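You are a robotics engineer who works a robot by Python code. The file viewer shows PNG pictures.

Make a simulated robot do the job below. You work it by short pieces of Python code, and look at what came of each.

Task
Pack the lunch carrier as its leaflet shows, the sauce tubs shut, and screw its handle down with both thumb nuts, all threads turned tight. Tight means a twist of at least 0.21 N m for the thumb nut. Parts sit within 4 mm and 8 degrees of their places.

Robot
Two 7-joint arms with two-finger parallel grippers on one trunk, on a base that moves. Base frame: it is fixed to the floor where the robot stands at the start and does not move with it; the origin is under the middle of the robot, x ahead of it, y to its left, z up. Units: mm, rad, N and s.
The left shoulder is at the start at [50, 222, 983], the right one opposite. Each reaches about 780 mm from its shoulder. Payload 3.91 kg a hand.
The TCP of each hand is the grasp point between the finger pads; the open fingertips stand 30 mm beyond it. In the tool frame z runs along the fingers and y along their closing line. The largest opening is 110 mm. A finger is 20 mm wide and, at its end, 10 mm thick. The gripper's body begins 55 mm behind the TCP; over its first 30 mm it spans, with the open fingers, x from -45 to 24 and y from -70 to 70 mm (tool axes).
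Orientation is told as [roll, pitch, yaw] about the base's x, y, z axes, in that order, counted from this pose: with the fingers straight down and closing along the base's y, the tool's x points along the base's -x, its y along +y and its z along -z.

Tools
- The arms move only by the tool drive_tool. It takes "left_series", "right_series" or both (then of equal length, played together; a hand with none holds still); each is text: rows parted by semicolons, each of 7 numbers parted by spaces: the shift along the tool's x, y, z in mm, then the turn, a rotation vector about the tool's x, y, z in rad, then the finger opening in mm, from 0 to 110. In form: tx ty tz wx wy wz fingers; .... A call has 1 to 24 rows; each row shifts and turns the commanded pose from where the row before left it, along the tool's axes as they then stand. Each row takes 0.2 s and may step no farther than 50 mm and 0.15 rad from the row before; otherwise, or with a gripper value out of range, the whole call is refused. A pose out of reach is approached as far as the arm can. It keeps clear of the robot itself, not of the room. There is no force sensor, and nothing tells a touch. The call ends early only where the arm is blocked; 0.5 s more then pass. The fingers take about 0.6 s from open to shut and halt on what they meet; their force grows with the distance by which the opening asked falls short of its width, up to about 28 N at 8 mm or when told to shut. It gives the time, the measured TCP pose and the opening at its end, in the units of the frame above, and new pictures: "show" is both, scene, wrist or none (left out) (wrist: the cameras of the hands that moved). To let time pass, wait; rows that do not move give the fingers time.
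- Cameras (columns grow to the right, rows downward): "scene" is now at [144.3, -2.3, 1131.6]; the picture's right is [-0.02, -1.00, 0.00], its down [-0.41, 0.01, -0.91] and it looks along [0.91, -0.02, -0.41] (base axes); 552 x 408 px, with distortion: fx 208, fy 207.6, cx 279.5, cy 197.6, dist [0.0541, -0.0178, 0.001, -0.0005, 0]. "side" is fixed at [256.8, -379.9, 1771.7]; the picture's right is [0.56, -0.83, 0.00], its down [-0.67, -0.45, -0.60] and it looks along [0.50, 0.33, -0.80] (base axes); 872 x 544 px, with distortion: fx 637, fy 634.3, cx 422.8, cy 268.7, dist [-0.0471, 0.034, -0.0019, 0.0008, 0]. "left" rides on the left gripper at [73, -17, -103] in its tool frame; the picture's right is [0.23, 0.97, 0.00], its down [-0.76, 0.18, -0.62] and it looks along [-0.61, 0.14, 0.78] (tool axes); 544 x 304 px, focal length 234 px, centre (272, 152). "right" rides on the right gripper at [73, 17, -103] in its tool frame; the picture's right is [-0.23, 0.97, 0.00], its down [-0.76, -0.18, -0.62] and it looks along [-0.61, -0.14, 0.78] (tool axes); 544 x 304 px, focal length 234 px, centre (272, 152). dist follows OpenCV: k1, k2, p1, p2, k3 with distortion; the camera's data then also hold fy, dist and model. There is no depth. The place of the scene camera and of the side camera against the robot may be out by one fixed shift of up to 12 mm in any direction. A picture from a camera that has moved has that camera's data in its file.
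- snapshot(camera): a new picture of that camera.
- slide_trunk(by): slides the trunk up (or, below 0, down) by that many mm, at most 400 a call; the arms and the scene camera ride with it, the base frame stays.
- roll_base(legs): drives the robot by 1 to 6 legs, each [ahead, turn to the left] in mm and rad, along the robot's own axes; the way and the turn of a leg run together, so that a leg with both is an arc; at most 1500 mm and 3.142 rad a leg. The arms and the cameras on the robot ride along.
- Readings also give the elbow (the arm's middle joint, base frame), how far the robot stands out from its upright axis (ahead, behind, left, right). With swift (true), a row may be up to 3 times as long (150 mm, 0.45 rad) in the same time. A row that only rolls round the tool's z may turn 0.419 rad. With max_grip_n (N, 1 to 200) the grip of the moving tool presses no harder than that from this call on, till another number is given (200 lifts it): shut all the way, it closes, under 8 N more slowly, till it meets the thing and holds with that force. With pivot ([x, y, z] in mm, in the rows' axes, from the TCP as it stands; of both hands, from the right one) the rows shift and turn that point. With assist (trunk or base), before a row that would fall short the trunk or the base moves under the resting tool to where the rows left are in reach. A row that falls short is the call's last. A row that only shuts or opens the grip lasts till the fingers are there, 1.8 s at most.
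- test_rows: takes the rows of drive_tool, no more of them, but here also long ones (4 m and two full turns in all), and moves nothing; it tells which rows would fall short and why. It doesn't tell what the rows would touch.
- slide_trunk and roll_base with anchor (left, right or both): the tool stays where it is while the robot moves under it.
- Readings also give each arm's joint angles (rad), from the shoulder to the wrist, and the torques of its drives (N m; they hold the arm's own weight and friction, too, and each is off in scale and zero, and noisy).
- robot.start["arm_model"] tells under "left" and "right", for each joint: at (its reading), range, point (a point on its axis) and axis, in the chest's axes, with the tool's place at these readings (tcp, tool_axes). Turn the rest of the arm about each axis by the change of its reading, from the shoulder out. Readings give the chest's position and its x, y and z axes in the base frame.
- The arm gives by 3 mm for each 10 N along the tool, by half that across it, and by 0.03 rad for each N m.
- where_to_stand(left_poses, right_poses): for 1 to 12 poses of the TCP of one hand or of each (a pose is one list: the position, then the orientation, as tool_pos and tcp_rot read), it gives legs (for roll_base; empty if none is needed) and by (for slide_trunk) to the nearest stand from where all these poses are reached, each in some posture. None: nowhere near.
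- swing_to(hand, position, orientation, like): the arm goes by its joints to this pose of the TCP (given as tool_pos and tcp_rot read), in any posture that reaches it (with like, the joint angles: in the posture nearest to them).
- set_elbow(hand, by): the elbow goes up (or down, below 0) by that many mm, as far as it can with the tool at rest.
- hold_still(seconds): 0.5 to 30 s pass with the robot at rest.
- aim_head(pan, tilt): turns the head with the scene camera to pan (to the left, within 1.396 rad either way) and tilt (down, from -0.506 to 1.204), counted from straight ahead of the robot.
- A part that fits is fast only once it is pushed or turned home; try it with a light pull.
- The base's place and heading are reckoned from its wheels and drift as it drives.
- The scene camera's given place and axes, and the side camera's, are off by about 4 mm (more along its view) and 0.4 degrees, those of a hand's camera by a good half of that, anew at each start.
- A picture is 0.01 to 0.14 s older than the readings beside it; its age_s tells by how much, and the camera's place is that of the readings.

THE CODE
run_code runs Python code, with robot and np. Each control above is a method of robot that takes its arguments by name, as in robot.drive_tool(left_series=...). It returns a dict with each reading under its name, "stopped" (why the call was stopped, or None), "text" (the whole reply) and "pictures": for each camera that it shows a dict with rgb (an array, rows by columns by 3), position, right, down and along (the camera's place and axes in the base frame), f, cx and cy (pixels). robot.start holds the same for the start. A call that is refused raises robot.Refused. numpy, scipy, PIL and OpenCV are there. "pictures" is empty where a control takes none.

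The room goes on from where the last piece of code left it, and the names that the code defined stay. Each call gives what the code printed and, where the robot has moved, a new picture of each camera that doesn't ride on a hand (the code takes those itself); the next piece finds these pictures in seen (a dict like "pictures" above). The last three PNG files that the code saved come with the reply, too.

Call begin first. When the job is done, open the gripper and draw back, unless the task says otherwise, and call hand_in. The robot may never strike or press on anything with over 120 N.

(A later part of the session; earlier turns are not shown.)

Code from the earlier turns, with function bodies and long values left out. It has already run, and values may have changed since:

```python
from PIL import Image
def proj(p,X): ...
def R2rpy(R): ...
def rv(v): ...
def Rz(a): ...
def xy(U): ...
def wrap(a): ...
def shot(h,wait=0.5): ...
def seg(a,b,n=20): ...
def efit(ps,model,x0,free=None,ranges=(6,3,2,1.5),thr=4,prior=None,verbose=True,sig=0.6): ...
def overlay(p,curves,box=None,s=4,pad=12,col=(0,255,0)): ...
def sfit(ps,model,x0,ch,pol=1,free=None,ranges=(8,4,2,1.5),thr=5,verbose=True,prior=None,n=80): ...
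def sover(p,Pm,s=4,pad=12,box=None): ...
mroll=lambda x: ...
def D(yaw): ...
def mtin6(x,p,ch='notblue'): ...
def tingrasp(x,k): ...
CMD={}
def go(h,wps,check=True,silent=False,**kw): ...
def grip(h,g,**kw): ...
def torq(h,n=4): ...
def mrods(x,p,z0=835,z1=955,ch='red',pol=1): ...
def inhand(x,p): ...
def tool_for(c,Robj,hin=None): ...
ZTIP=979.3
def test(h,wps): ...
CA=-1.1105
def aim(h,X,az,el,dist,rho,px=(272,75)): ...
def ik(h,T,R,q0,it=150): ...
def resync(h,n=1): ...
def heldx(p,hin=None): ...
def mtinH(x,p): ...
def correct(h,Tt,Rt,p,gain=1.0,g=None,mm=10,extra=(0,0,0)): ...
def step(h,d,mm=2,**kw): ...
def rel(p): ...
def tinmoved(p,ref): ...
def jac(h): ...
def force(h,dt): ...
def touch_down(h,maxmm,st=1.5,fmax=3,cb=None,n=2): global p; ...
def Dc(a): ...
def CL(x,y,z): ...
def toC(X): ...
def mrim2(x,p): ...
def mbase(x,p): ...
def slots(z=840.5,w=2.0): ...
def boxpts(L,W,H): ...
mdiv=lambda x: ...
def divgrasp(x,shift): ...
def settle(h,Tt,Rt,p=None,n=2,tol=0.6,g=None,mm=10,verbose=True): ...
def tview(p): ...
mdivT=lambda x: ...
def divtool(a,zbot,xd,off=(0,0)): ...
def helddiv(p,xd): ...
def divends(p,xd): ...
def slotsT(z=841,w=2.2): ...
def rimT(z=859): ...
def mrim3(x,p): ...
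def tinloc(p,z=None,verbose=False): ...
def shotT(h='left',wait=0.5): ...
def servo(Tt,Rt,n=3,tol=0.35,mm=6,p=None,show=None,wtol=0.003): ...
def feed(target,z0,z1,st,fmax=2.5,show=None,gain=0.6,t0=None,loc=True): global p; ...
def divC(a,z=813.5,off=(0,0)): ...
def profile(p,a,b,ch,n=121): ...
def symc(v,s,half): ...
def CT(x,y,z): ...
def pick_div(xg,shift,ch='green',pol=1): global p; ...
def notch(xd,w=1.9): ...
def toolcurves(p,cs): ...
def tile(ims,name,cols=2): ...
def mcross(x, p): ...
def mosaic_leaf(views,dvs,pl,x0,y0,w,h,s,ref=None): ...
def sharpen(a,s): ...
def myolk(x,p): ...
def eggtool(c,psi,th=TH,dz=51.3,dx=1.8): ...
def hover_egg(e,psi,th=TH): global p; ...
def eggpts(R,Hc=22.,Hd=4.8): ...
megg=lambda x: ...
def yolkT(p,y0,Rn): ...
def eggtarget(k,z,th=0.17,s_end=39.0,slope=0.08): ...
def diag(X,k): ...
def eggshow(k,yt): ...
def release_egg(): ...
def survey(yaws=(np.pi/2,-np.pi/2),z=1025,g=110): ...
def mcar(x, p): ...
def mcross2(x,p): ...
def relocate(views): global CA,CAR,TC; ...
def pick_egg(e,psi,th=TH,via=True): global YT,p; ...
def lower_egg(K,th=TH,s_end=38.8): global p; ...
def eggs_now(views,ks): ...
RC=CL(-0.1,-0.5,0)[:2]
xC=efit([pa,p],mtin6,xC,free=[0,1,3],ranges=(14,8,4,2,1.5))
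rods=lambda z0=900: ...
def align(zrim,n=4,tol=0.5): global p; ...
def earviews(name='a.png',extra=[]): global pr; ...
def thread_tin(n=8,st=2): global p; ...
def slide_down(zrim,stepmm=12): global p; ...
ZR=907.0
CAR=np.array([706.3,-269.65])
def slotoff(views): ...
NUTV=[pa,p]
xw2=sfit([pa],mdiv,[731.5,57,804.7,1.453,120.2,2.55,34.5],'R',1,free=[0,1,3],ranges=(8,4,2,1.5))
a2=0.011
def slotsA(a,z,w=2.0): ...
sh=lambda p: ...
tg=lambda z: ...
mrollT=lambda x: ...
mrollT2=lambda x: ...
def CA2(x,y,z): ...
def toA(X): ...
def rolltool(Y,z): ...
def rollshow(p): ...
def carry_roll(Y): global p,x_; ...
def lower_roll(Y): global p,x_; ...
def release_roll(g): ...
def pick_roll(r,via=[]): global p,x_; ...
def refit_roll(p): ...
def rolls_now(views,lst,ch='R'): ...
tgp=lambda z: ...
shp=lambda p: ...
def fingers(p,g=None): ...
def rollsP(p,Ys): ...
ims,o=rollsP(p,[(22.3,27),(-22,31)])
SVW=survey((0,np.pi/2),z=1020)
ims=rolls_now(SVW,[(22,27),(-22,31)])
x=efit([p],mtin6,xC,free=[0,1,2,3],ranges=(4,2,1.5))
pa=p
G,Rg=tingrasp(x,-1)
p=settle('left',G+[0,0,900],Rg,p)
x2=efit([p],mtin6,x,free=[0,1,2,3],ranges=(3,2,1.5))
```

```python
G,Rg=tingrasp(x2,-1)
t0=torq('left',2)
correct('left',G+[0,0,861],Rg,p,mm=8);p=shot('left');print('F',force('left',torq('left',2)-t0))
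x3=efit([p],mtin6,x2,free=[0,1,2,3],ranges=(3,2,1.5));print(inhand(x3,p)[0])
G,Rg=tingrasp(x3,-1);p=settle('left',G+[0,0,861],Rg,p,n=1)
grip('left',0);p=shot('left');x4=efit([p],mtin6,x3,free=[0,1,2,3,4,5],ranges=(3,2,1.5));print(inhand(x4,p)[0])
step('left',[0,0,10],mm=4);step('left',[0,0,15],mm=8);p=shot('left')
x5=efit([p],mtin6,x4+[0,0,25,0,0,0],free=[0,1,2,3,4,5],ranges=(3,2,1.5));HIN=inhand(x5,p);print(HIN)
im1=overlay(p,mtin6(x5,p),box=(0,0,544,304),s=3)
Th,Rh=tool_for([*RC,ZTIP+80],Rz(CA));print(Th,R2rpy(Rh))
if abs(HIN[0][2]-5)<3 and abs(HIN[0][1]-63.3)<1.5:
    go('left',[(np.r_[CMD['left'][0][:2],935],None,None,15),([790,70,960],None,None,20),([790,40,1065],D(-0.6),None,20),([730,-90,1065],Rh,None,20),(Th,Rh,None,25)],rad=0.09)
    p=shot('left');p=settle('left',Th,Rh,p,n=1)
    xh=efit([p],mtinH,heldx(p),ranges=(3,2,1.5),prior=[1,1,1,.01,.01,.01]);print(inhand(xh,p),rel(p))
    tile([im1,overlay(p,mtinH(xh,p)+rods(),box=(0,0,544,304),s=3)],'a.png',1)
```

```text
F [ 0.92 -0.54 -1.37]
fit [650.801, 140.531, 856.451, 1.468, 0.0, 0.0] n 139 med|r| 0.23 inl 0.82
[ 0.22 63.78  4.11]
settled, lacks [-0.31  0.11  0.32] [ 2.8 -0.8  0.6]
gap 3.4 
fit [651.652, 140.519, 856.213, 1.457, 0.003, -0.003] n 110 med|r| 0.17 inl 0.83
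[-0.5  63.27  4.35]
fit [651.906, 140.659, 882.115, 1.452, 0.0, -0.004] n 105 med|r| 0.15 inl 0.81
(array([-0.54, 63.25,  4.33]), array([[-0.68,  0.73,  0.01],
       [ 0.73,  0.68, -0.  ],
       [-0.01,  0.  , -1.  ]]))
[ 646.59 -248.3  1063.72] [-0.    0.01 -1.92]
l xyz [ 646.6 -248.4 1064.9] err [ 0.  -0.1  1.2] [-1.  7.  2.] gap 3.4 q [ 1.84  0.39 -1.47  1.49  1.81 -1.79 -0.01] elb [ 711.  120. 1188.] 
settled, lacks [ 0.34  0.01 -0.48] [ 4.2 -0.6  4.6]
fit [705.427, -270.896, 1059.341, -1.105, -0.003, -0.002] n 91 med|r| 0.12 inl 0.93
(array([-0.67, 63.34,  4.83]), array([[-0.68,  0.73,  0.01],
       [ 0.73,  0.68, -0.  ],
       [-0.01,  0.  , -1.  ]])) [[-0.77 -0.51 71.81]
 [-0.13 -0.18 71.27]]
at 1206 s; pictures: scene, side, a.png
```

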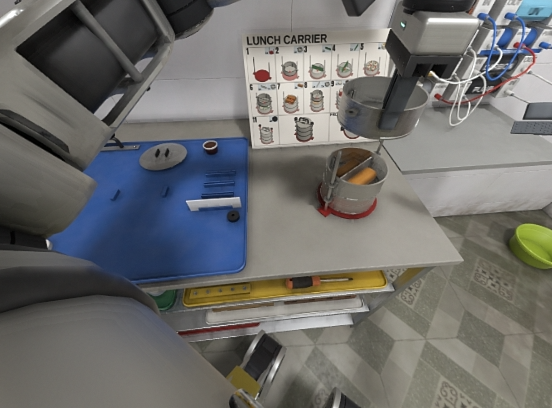

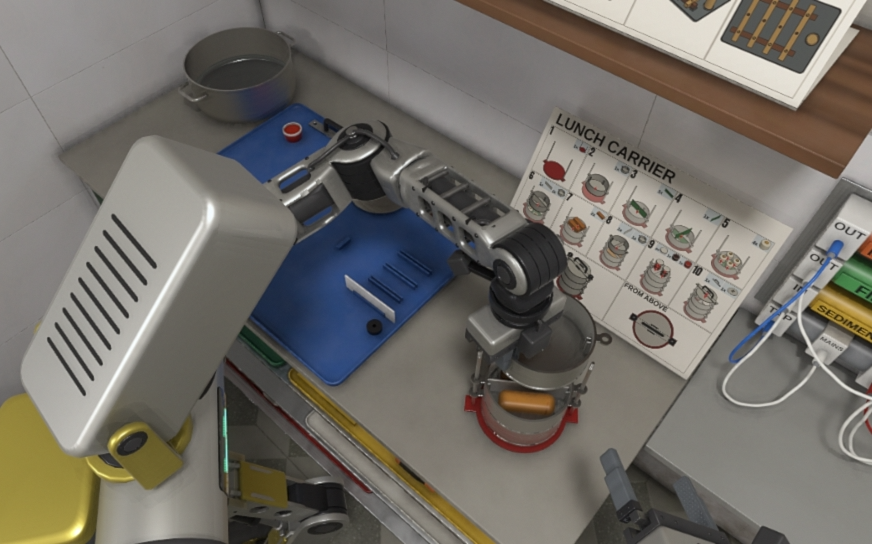

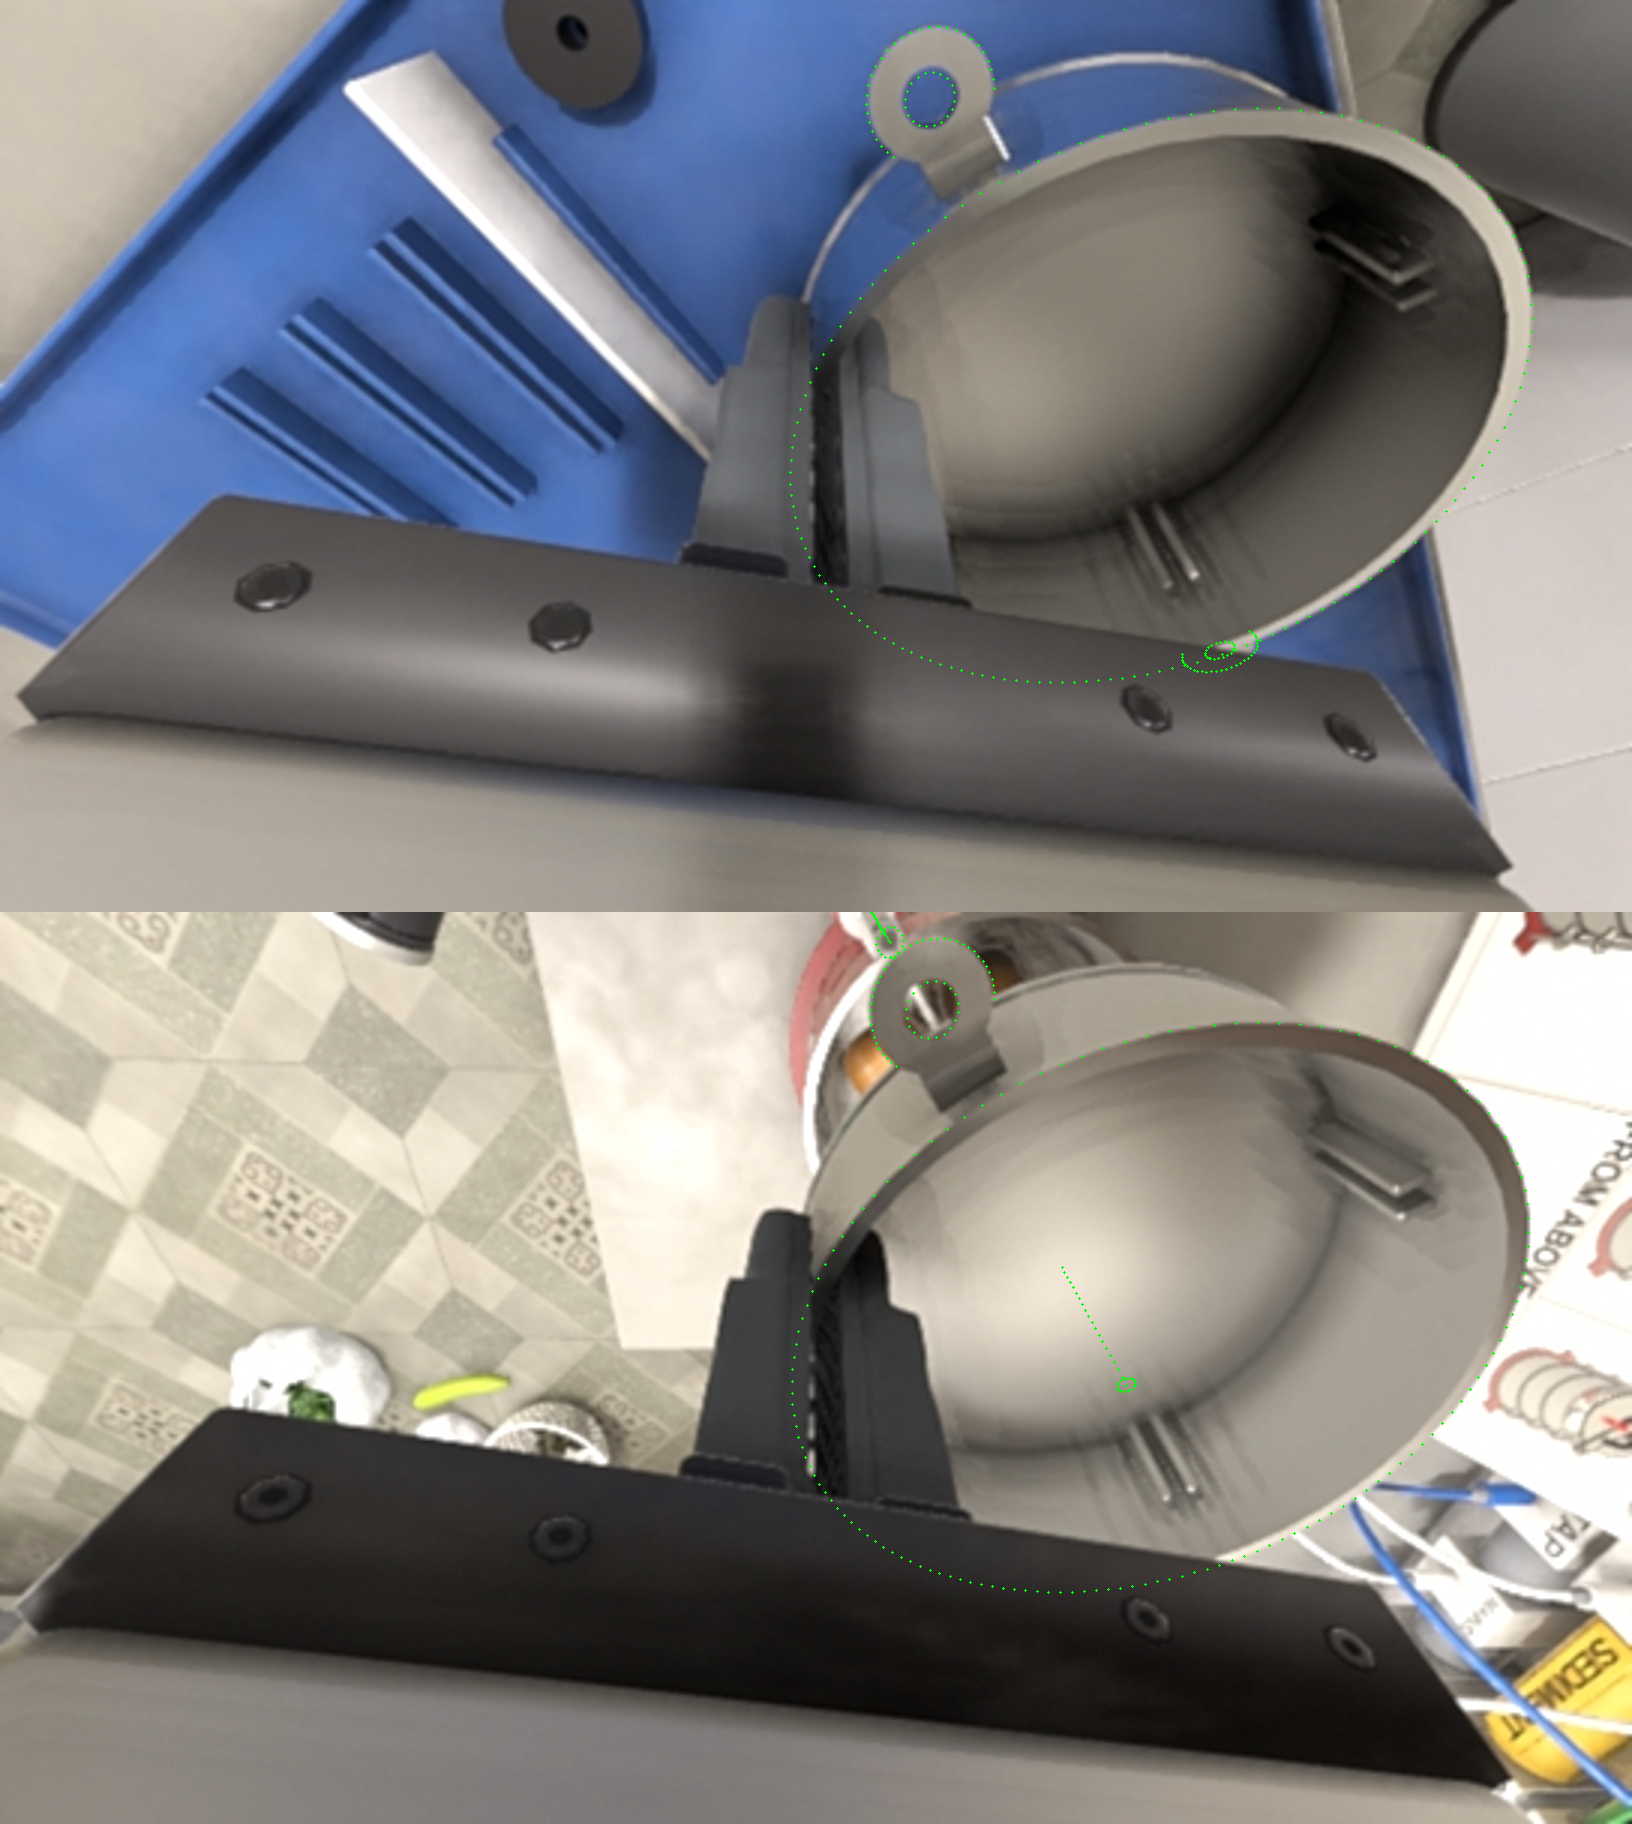

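```python
HIN=inhand(xh,p)
RC=CL(0,-0.6,0)[:2];ROD=[np.r_[RC+s*78.4*np.array([np.cos(CA),np.sin(CA)]),ZTIP] for s in(1,-1)]
align(ZTIP+15,tol=0.6);earviews()
```

```text
rel [ 0.73 -1.5  71.31  0.74  0.01 70.77]
  rel [ 0.31 -0.39  5.78  0.31 -0.11  5.77]
at 1208 s; pictures: scene, side, a.png
```

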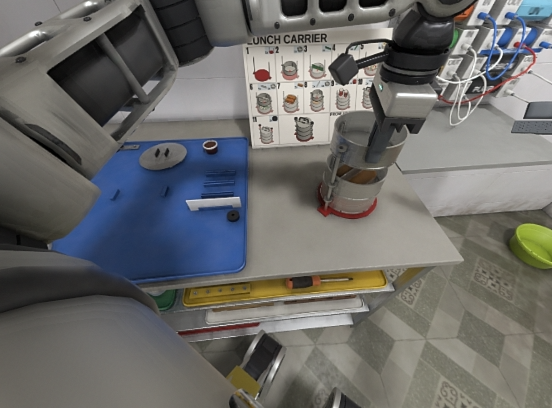

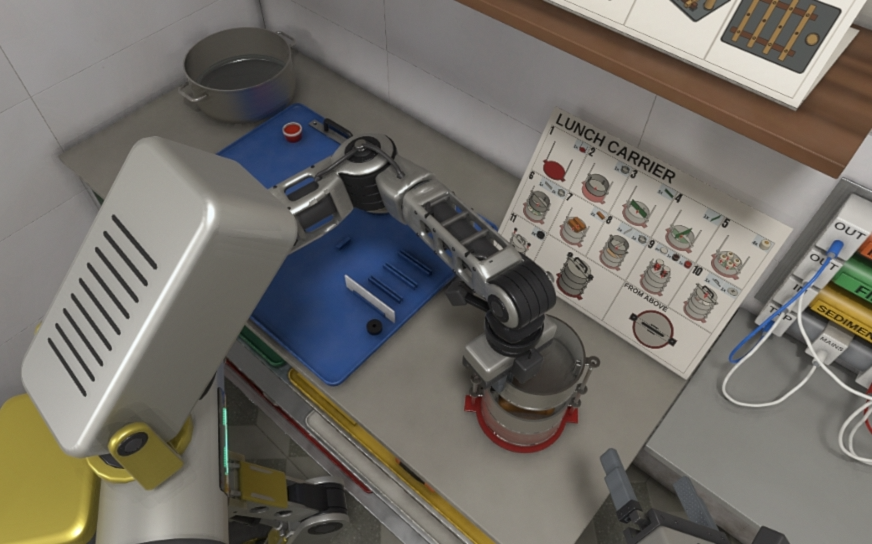

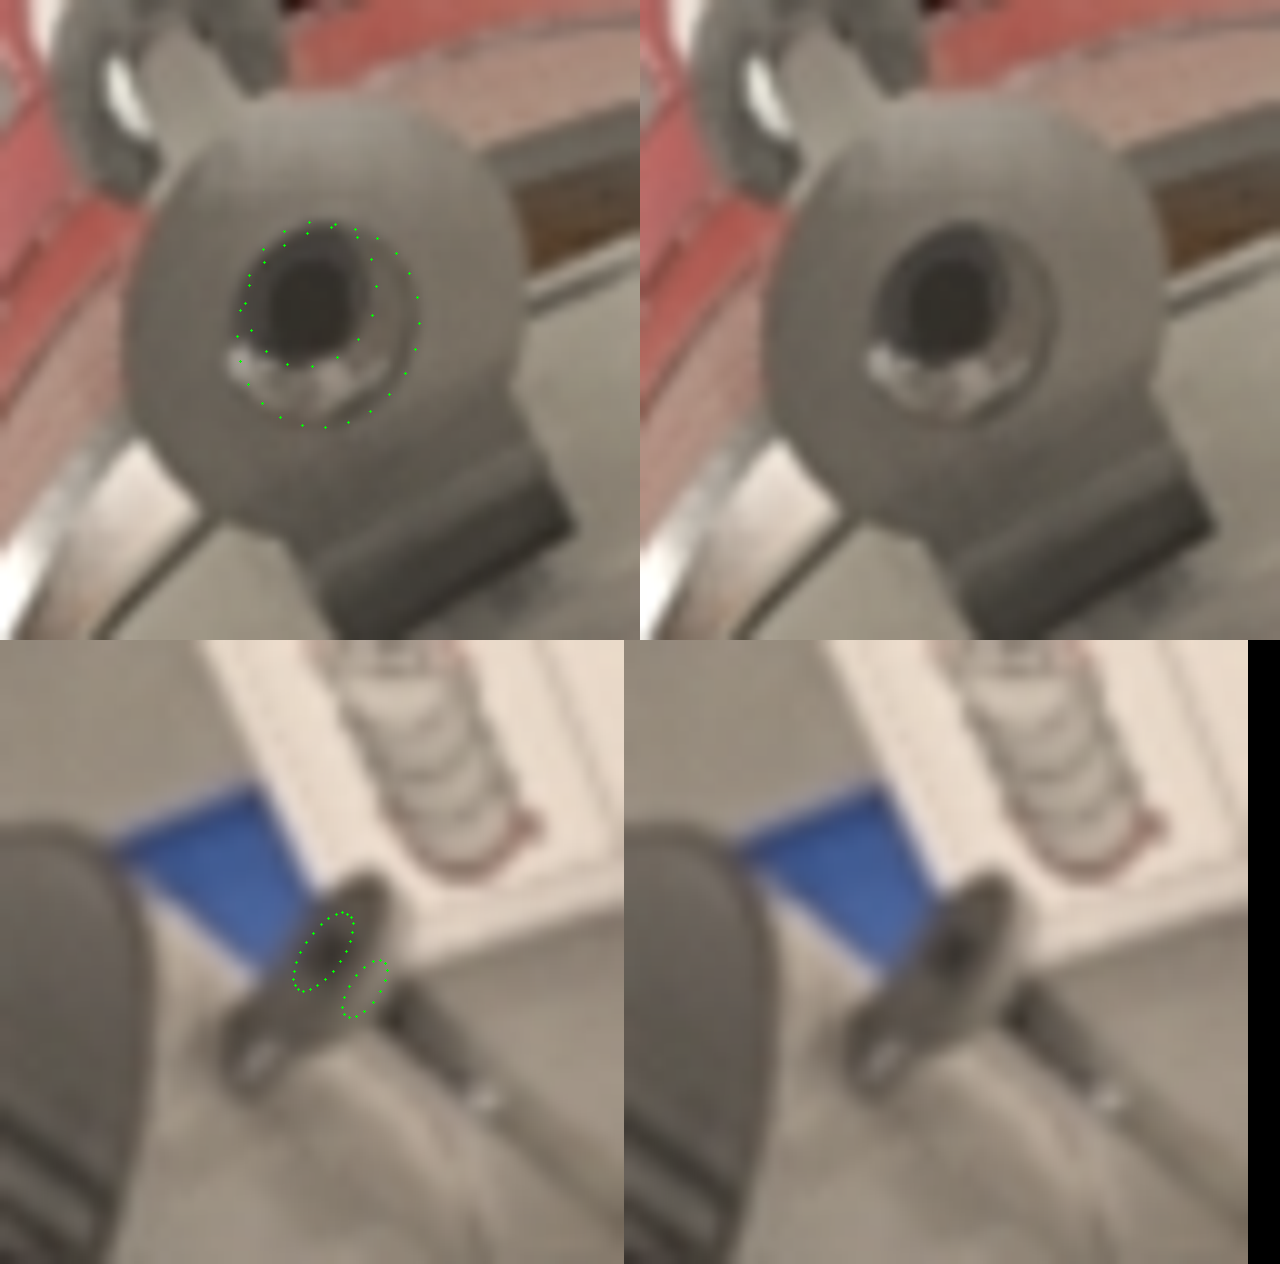

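```python
ok=thread_tin()
if ok:
    slide_down(964)
    ok=touch_down('left',15,st=1.5,fmax=3,cb=lambda p:'rim %.1f'%heldx(p)[2])
earviews(extra=[overlay(p,[],box=(200,0,544,230),s=2)])
```

```text
[ 0.3 -1.3  4.3  0.3 -1.   4.1] F [-0.1 -0.  -0.1]
[-0.7  0.5  1.8 -0.7  0.8  1.5] F [-0.   0.1 -0.3]
[ 0.8  0.2 -0.8  0.8  0.4 -0.7] F [-0.  -0.  -0.1]
[ 1.   0.5 -2.   1.   0.6 -2.2] F [-0.   0.2 -0.3]
[ 0.2 -0.7 -2.6  0.2 -0.5 -2.6] F [-0.  -0.2 -0.2]
[-0.9 -0.3 -5.5 -0.9  0.1 -5.7] F [ 0.1  0.2 -0.2]
[-0.7 -0.1 -7.8 -0.7  0.2 -7.8] F [ 0.2 -0.2 -0.3]
[-0.3  0.3 -9.4 -0.3  0.4 -9.5] F [ 0.3 -0.  -0.2]
[ 0.3 -1.   0.3 -1.1] rim 966.8 F [ 0.3 -0.  -0.7]
[-0.2 -0.6 -0.2 -0.4] rim 962.6 F [ 0.4 -0.3 -0.2]
z 968.3 cmd 965.7 F [ 0.2  0.1 -0.2] rim 963.1
z 965.4 cmd 964.2 F [-0.1 -0.1 -0.4] rim 960.2
z 965.0 cmd 962.7 F [ 0.1 -0.1 -0.3] rim 959.8
z 963.1 cmd 961.2 F [-0.2 -0.  -0.2] rim 957.8
z 961.2 cmd 959.7 F [ 0.  -0.  -0.4] rim 956.0
z 959.6 cmd 958.2 F [-0.  -0.8  0.7] rim 954.5
z 959.2 cmd 956.7 F [ 0.1 -0.8  2.5] rim 954.3
z 958.7 cmd 955.2 F [-0.1 -0.1  5.3] rim 953.9
at 1241 s; pictures: scene, side, a.png
```

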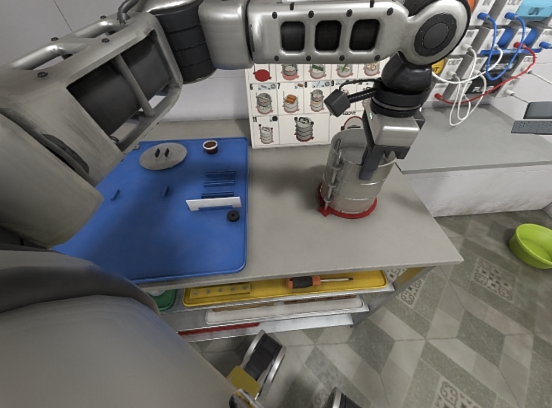

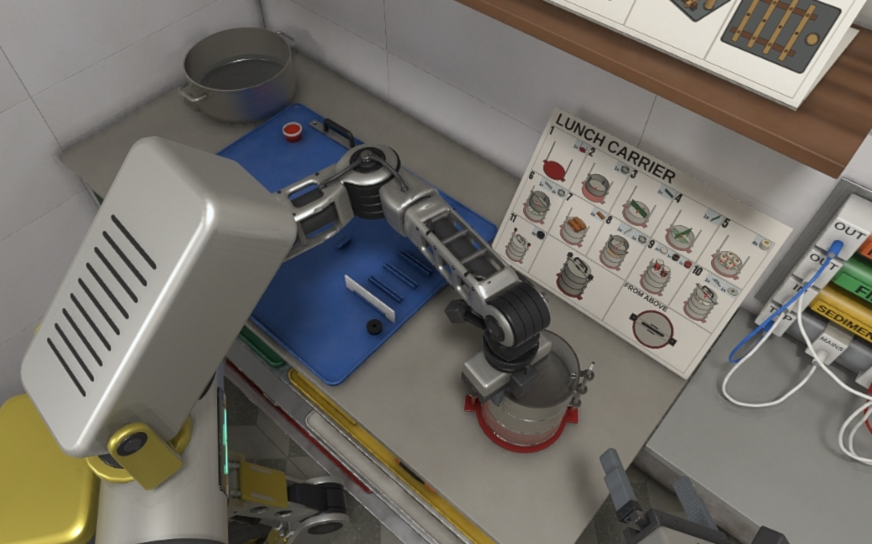

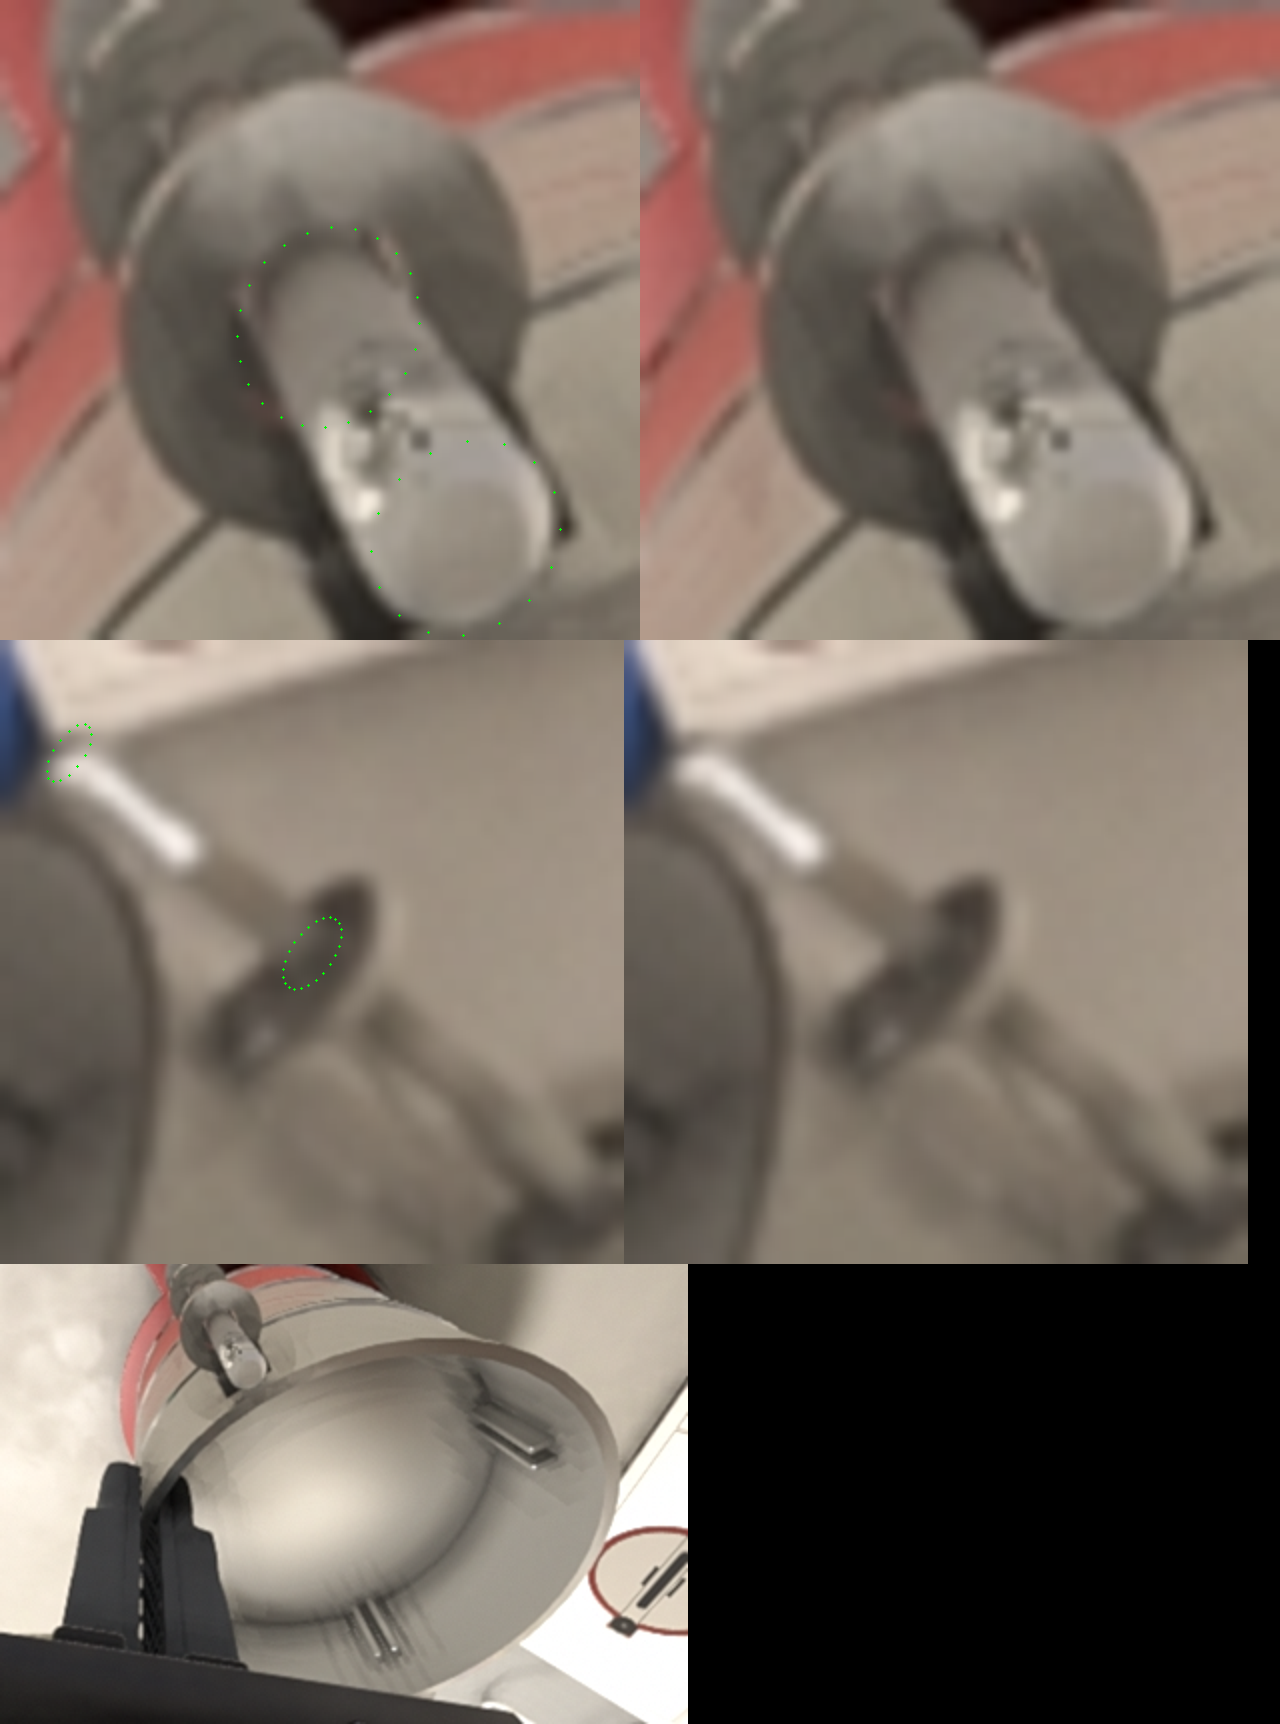

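```python
step('left',[0,0,2.5]);grip('left',24)
step('left',[0,0,15],mm=5);step('left',[0,0,35],mm=10);go('left',[(np.r_[CMD['left'][0][:2],1050],None,60,25)],silent=True)
SVW=survey((-np.pi/2,0,np.pi/2),z=1060)
xs=[efit([q],mrim3,[*CAR,954.8,65.5,62],free=[0,1,2],ranges=(3,2,1.5,1)) for q in SVW]
ZR=955.0;CAR=np.mean(xs,0)[:2];print(CAR)
slotoff(SVW)
ims=[overlay(q,mrim3(x,q)[:1]+[(c+tinloc(q),t) for c,t in slotsA(0,ZR-18)],box=(130,0,420,200),s=3.4) for q,x in zip(SVW,xs)]
tile(ims,'a.png',2)
```

```text
gap 24.6 
fit [707.254, -270.285, 954.868, 65.5, 62.0] n 257 med|r| 0.26 inl 0.82
fit [705.18, -270.614, 955.774, 65.5, 62.0] n 290 med|r| 0.14 inl 0.98
fit [705.68, -271.188, 955.436, 65.5, 62.0] n 279 med|r| 0.23 inl 0.99
[ 706.04 -270.7 ]
[ 1.21  0.4  -0.13] [np.float64(-1.15), np.float64(0.65), np.float64(1.25), np.float64(0.25)]
[-0.86  0.08  0.76] [np.float64(-0.55), np.float64(-1.2), np.float64(0.5), np.float64(0.7)]
[-0.35 -0.49  0.4 ] [np.float64(0.1), np.float64(0.1), np.float64(0.3), np.float64(-2.0)]
at 1255 s; pictures: scene, side, a.png
```

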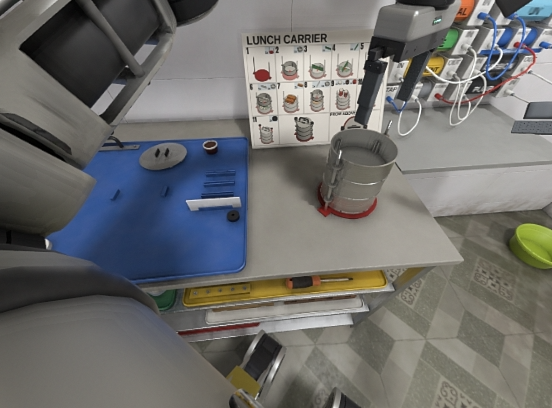

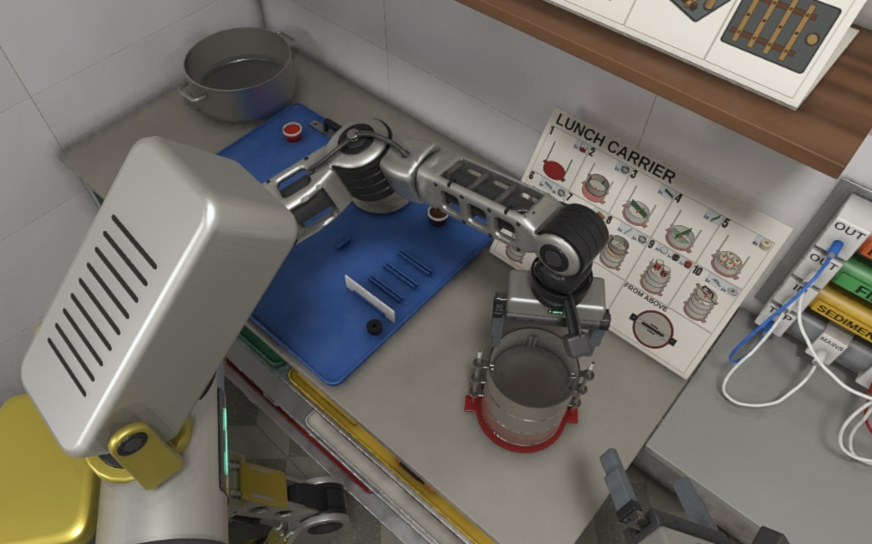

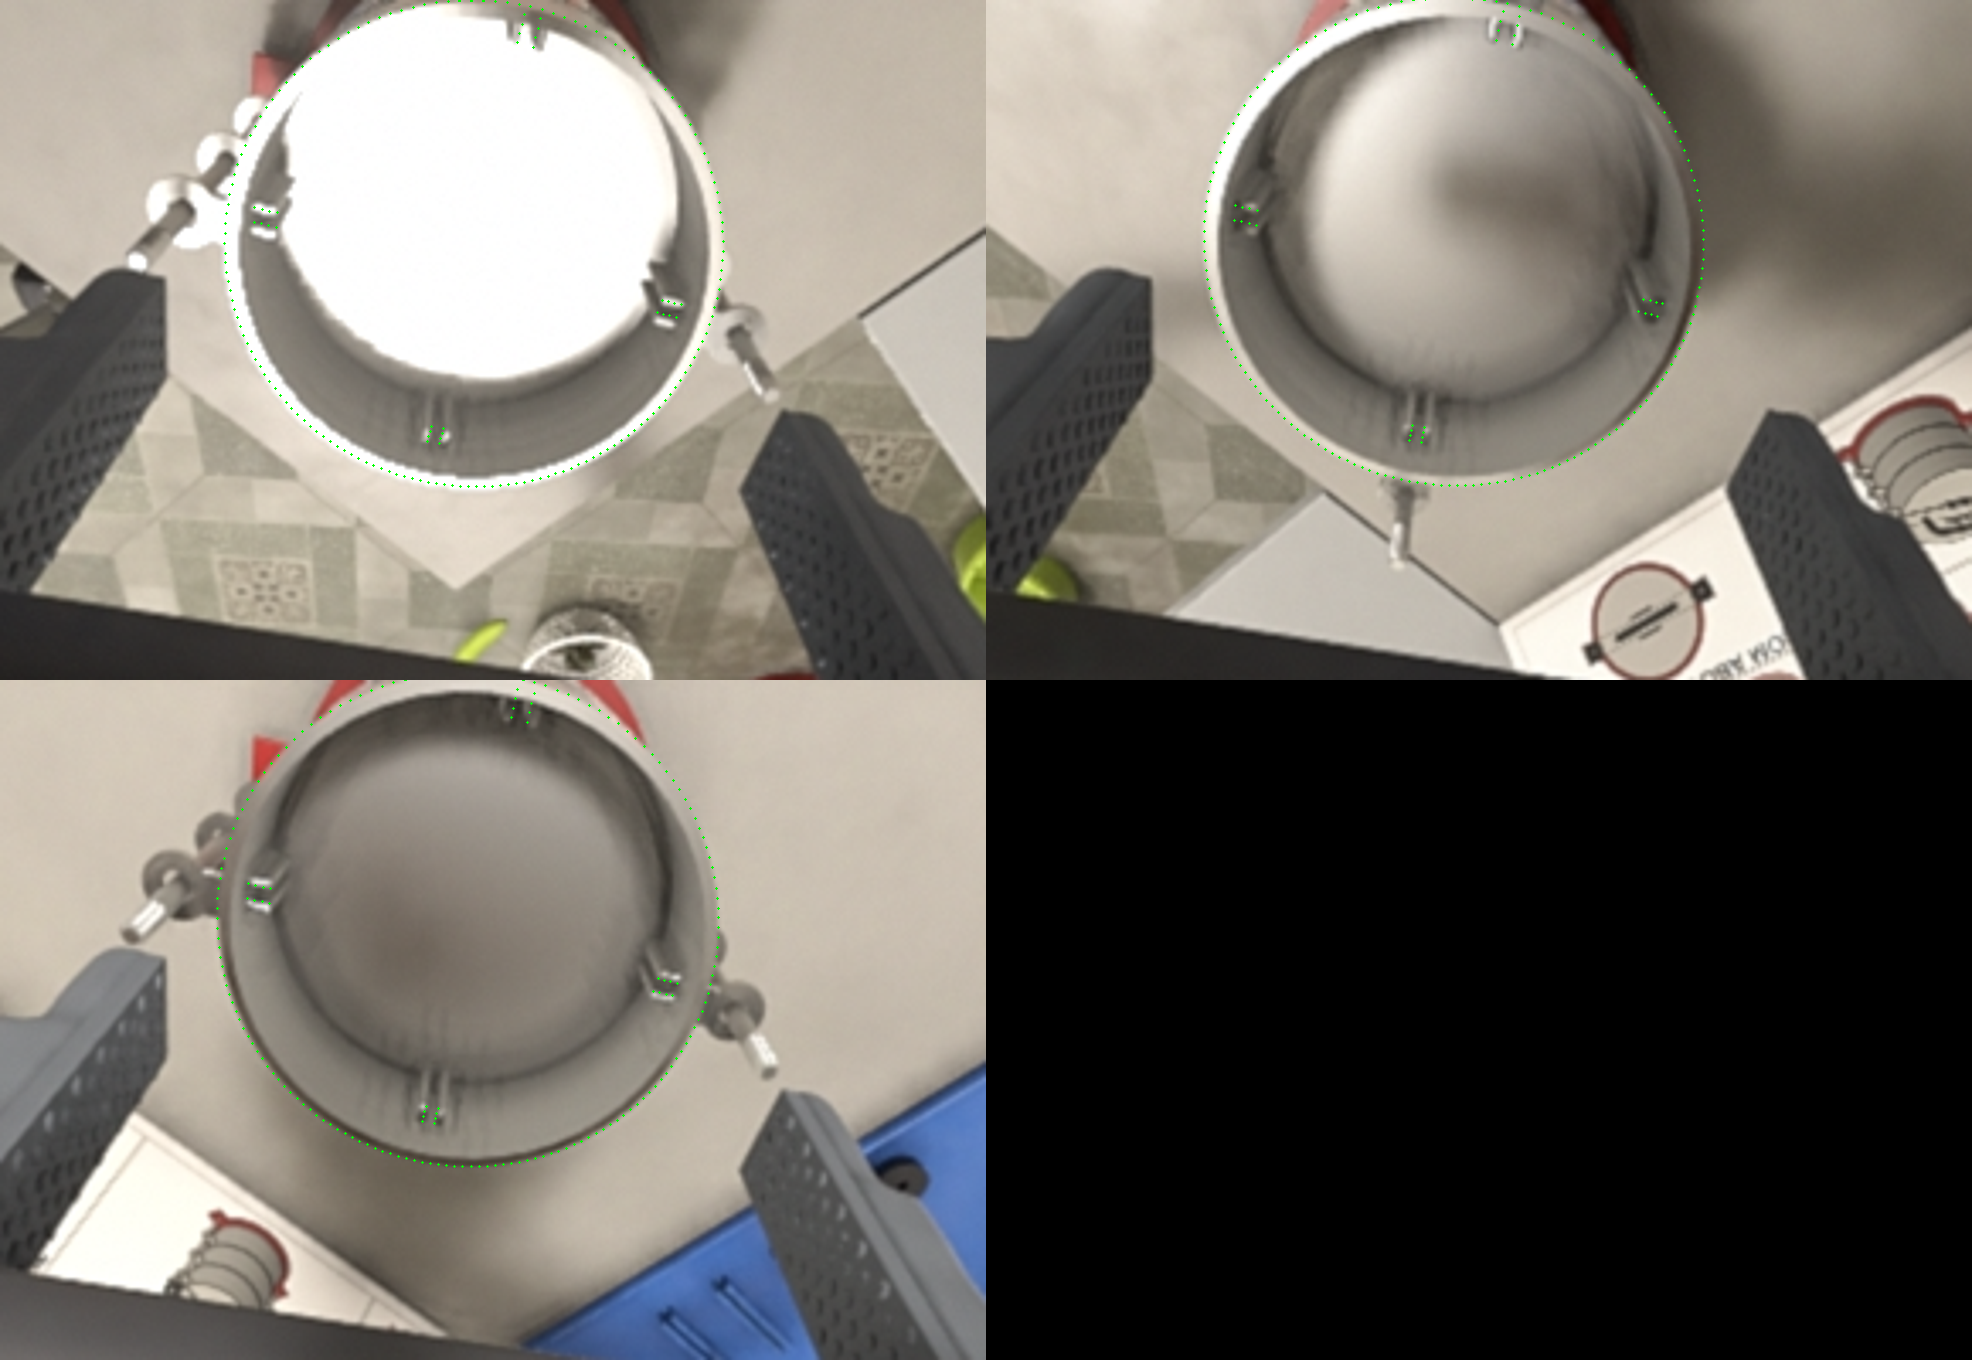

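```python
a3=0.003
go('left',[(CL(0,60,1060),Dc(0),18)],silent=True)
xw2,pa=pick_div(xw2,0,'R',1)
im0=sover(p,mdiv(xw2),box=(120,0,430,220),s=3);NUTV+=[pa,p]
grip('left',0);step('left',[0,0,12],mm=4);step('left',[0,0,35],mm=12);p=shot('left')
xd=sfit([tview(p)],mdivT,[0,0,48.3,0,0,0],'R',1,ranges=(3,2,1.5),prior=[2,0.5,1,0.01,0.02,0.01])
im1=sover(tview(p),mdivT(xd),box=(200,0,400,220),s=3)
tg=lambda z:divtool(np.pi/2+a3,z,xd);sh=lambda p:divends(p,xd)
Tt,Rt=tg(1005)
go('left',[(np.r_[CMD['left'][0][:2],980],None,None,25),(xy([800,10,1055]),D(-0.8),None,30),(Tt,Rt,None,30)])
resync('left');Tt,Rt=tg(ZR+6);go('left',[(Tt,Rt,None,15)])
p=servo(Tt,Rt,show=sh,n=2)
tile([im0,im1,overlay(p,rimT(ZR)+slotsA(a3,ZR-18)+[helddiv(p,xd)],box=(130,0,430,220),s=4)],'a.png',2)
```

```text
l xyz [729.2  62.  876.8] err [-2.   1.3 -3.2] [-7. 12.  1.] gap 17.7 q [ 1.46  1.57 -1.65  2.25  1.46 -1.42 -0.23] elb [ 627.  432. 1111.] 
sfit [731.66, 54.686, 804.7, 1.456, 120.2, 2.55, 34.5] n 73 med|r| 0.15 inl 0.97
settled, lacks [0.1  0.63 0.04] [-4.4  0.6 -4.9]
sfit [731.128, 54.701, 804.7, 1.456, 120.2, 2.55, 34.5] n 63 med|r| 0.15 inl 0.98
in tool [ 0.38 -0.5  47.77]
gap 1.4 
sfit [1.29, -0.006, 48.3, 0.0, -0.002, -0.004] n 44 med|r| 0.06 inl 0.98
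l xyz [ 705.5 -270.6 1053.5] err [-1.7 -0.5  0.2] [-5.  7. -1.] gap 1.4 q [ 1.78  0.36 -1.48  1.26  1.72 -1.79  2.16] elb [ 711.  108. 1177.] 
l xyz [ 707.4 -269.5 1009. ] err [ 0.2  0.6 -0.3] [ 4.  1. -5.] gap 1.4 q [ 1.74  0.38 -1.54  1.3   1.7  -1.71  2.17] elb [ 718.  110. 1157.] 
  lacks [-0.19 -0.6  -0.1 ] [-4.4 -3.2  4.1] d [-0.88  0.06 -0.06] [ -0.13 -59.43 961.15  -0.01  60.57 961.06]
  lacks [ 0.14 -0.36  0.12] [2.3 1.9 0.4] d [-0.29 -0.47 -0.46] [  0.16 -59.61 960.84  -0.16  60.39 960.92]
  lacks [ 0.13 -0.25  0.16] [2.3 1.9 0.6] d [-0.29 -0.41 -0.47] [  0.16 -59.72 960.8   -0.13  60.28 960.88]
at 1276 s; pictures: scene, side, a.png
```

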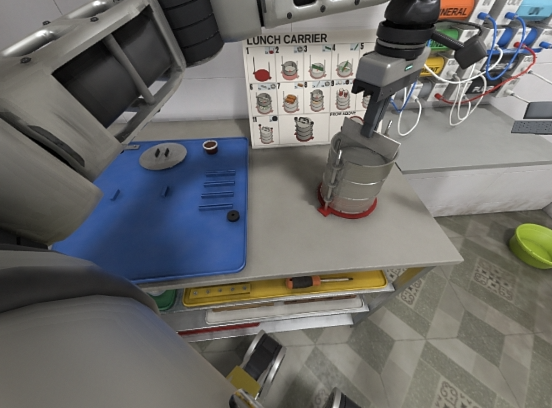

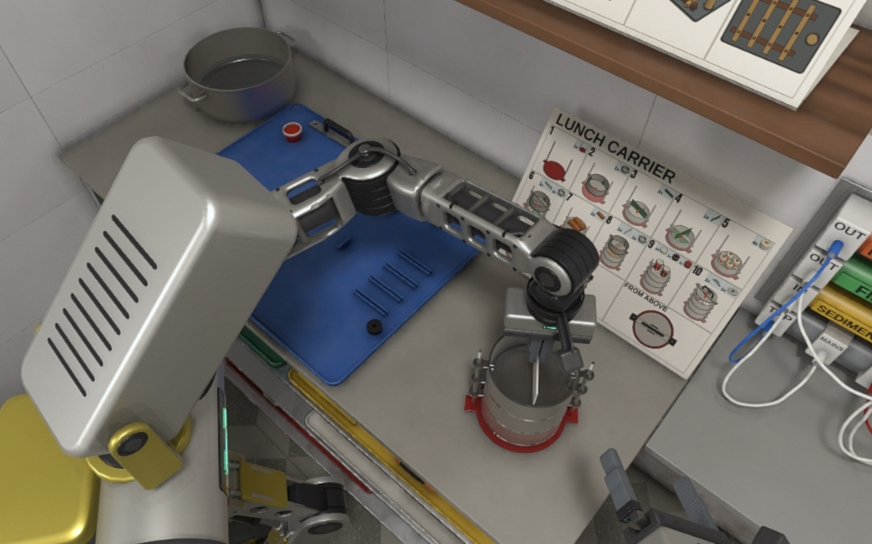

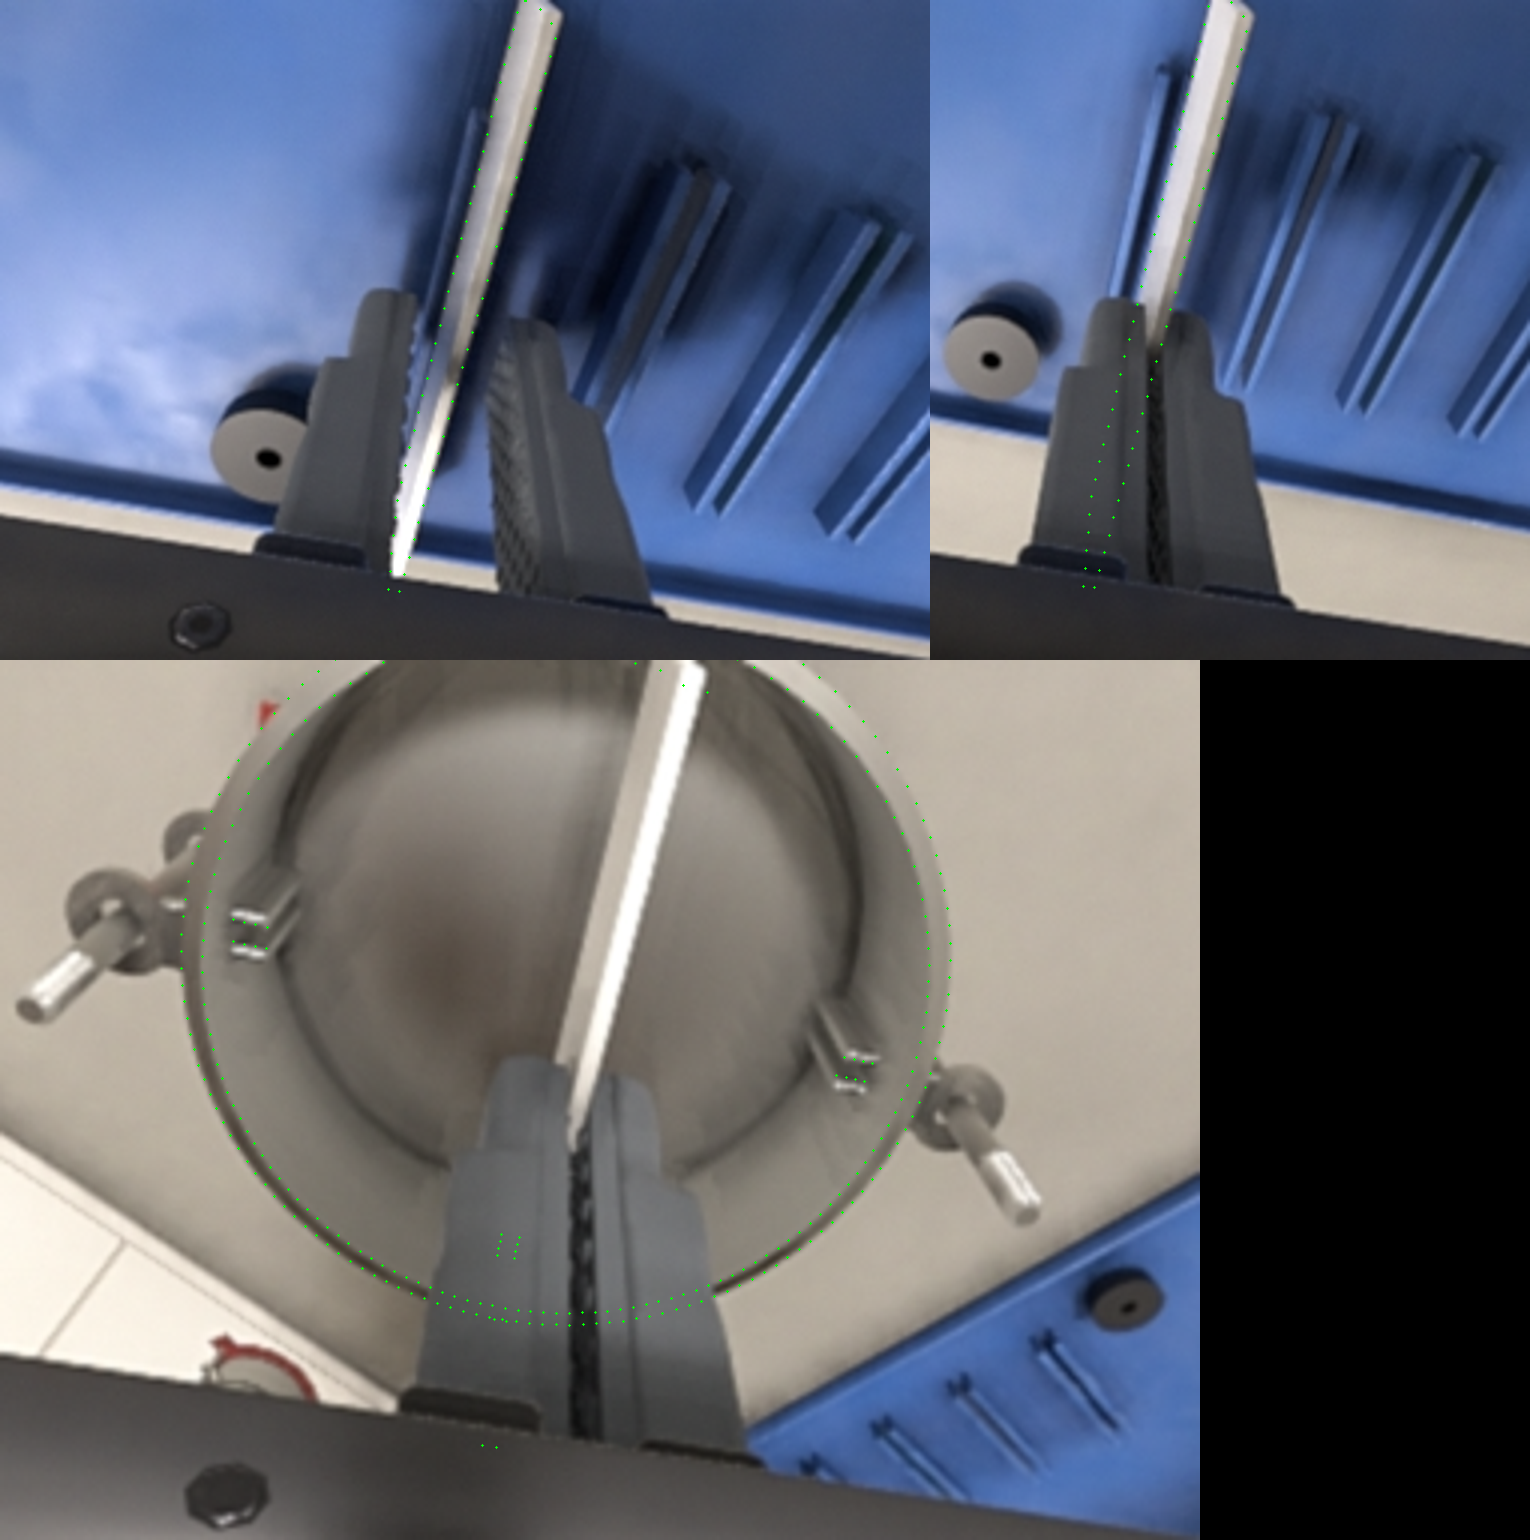

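```python
tp=tview(p)
for dx in(0,1.3,2.5,3.3,4):
    print(dx,proj(tp,[[60.1+dx,1.3,48.3-34.5],[60.1+dx,-1.3,48.3-34.5]]).round(1).tolist())
tile([overlay(tp,[np.array([[60.1+dx,s*1.3,48.3-34.5] for s in(1,-1) for dx in(0,1,2,3,4)])],box=(280,0,325,30),s=24)],'a.png',1)
```

```text
0 [[305.4, 11.1], [299.4, 9.4]]
1.3 [[306.4, 7.5], [300.4, 5.9]]
2.5 [[307.3, 4.2], [301.3, 2.5]]
3.3 [[307.9, 2.0], [301.9, 0.3]]
4 [[308.5, 0.0], [302.4, -1.7]]
at 1276 s; pictures: a.png
```

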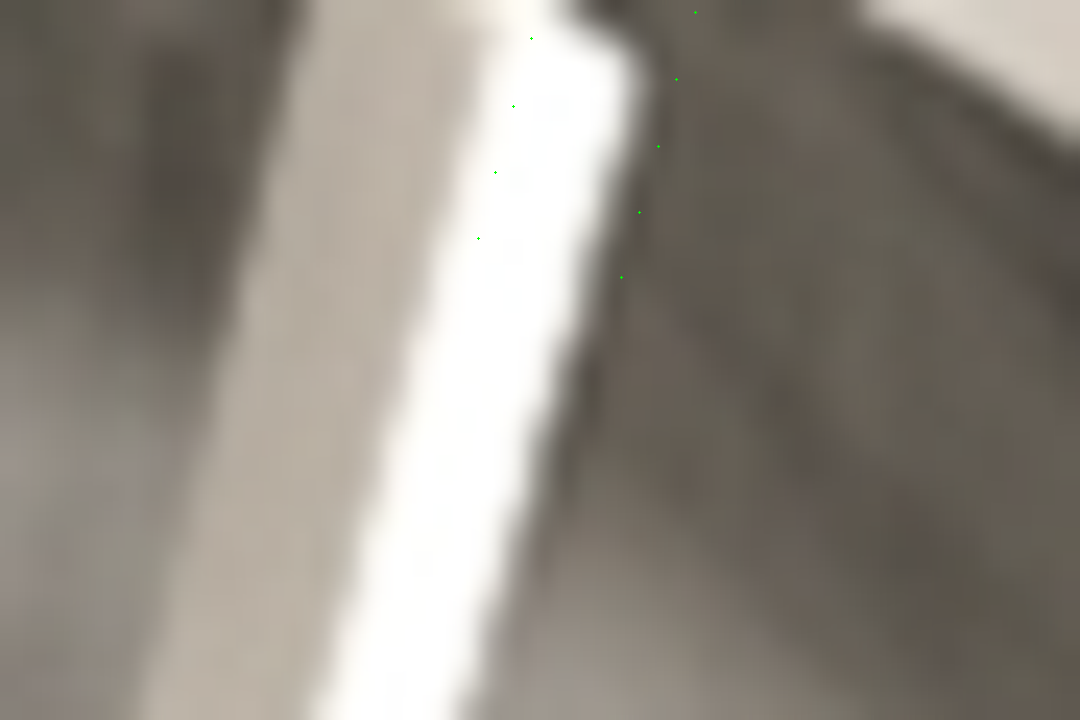

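```python
pr=shot('right',0);d=tinloc(pr);print(d)
pr['position']=pr['position']-d
def divedges(x):
    P=lambda a,c:p['T']+p['R']@(rv(x[3:6])@[a*60.1,0,-c*34.5]+x[:3])
    return [seg(P(-1,0),P(1,0),30),seg(P(1,0),P(1,1),10),seg(P(1,1),P(-1,1),30),seg(P(-1,1),P(-1,0),10)]
tile([overlay(pr,divedges(xd)+rimT(ZR),box=(170,20,330,160),s=6),overlay(pr,[],box=(170,20,330,160),s=6),np.array(Image.fromarray(seen['side']['rgb']).crop((470,320,610,430)).resize((980,770),Image.BICUBIC)),np.array(Image.fromarray(seen['scene']['rgb']).crop((320,100,420,180)).resize((1000,800),Image.BICUBIC))],'a.png',2)
```

```text
[-1.39 -1.7   0.06]
at 1276 s; pictures: a.png
```

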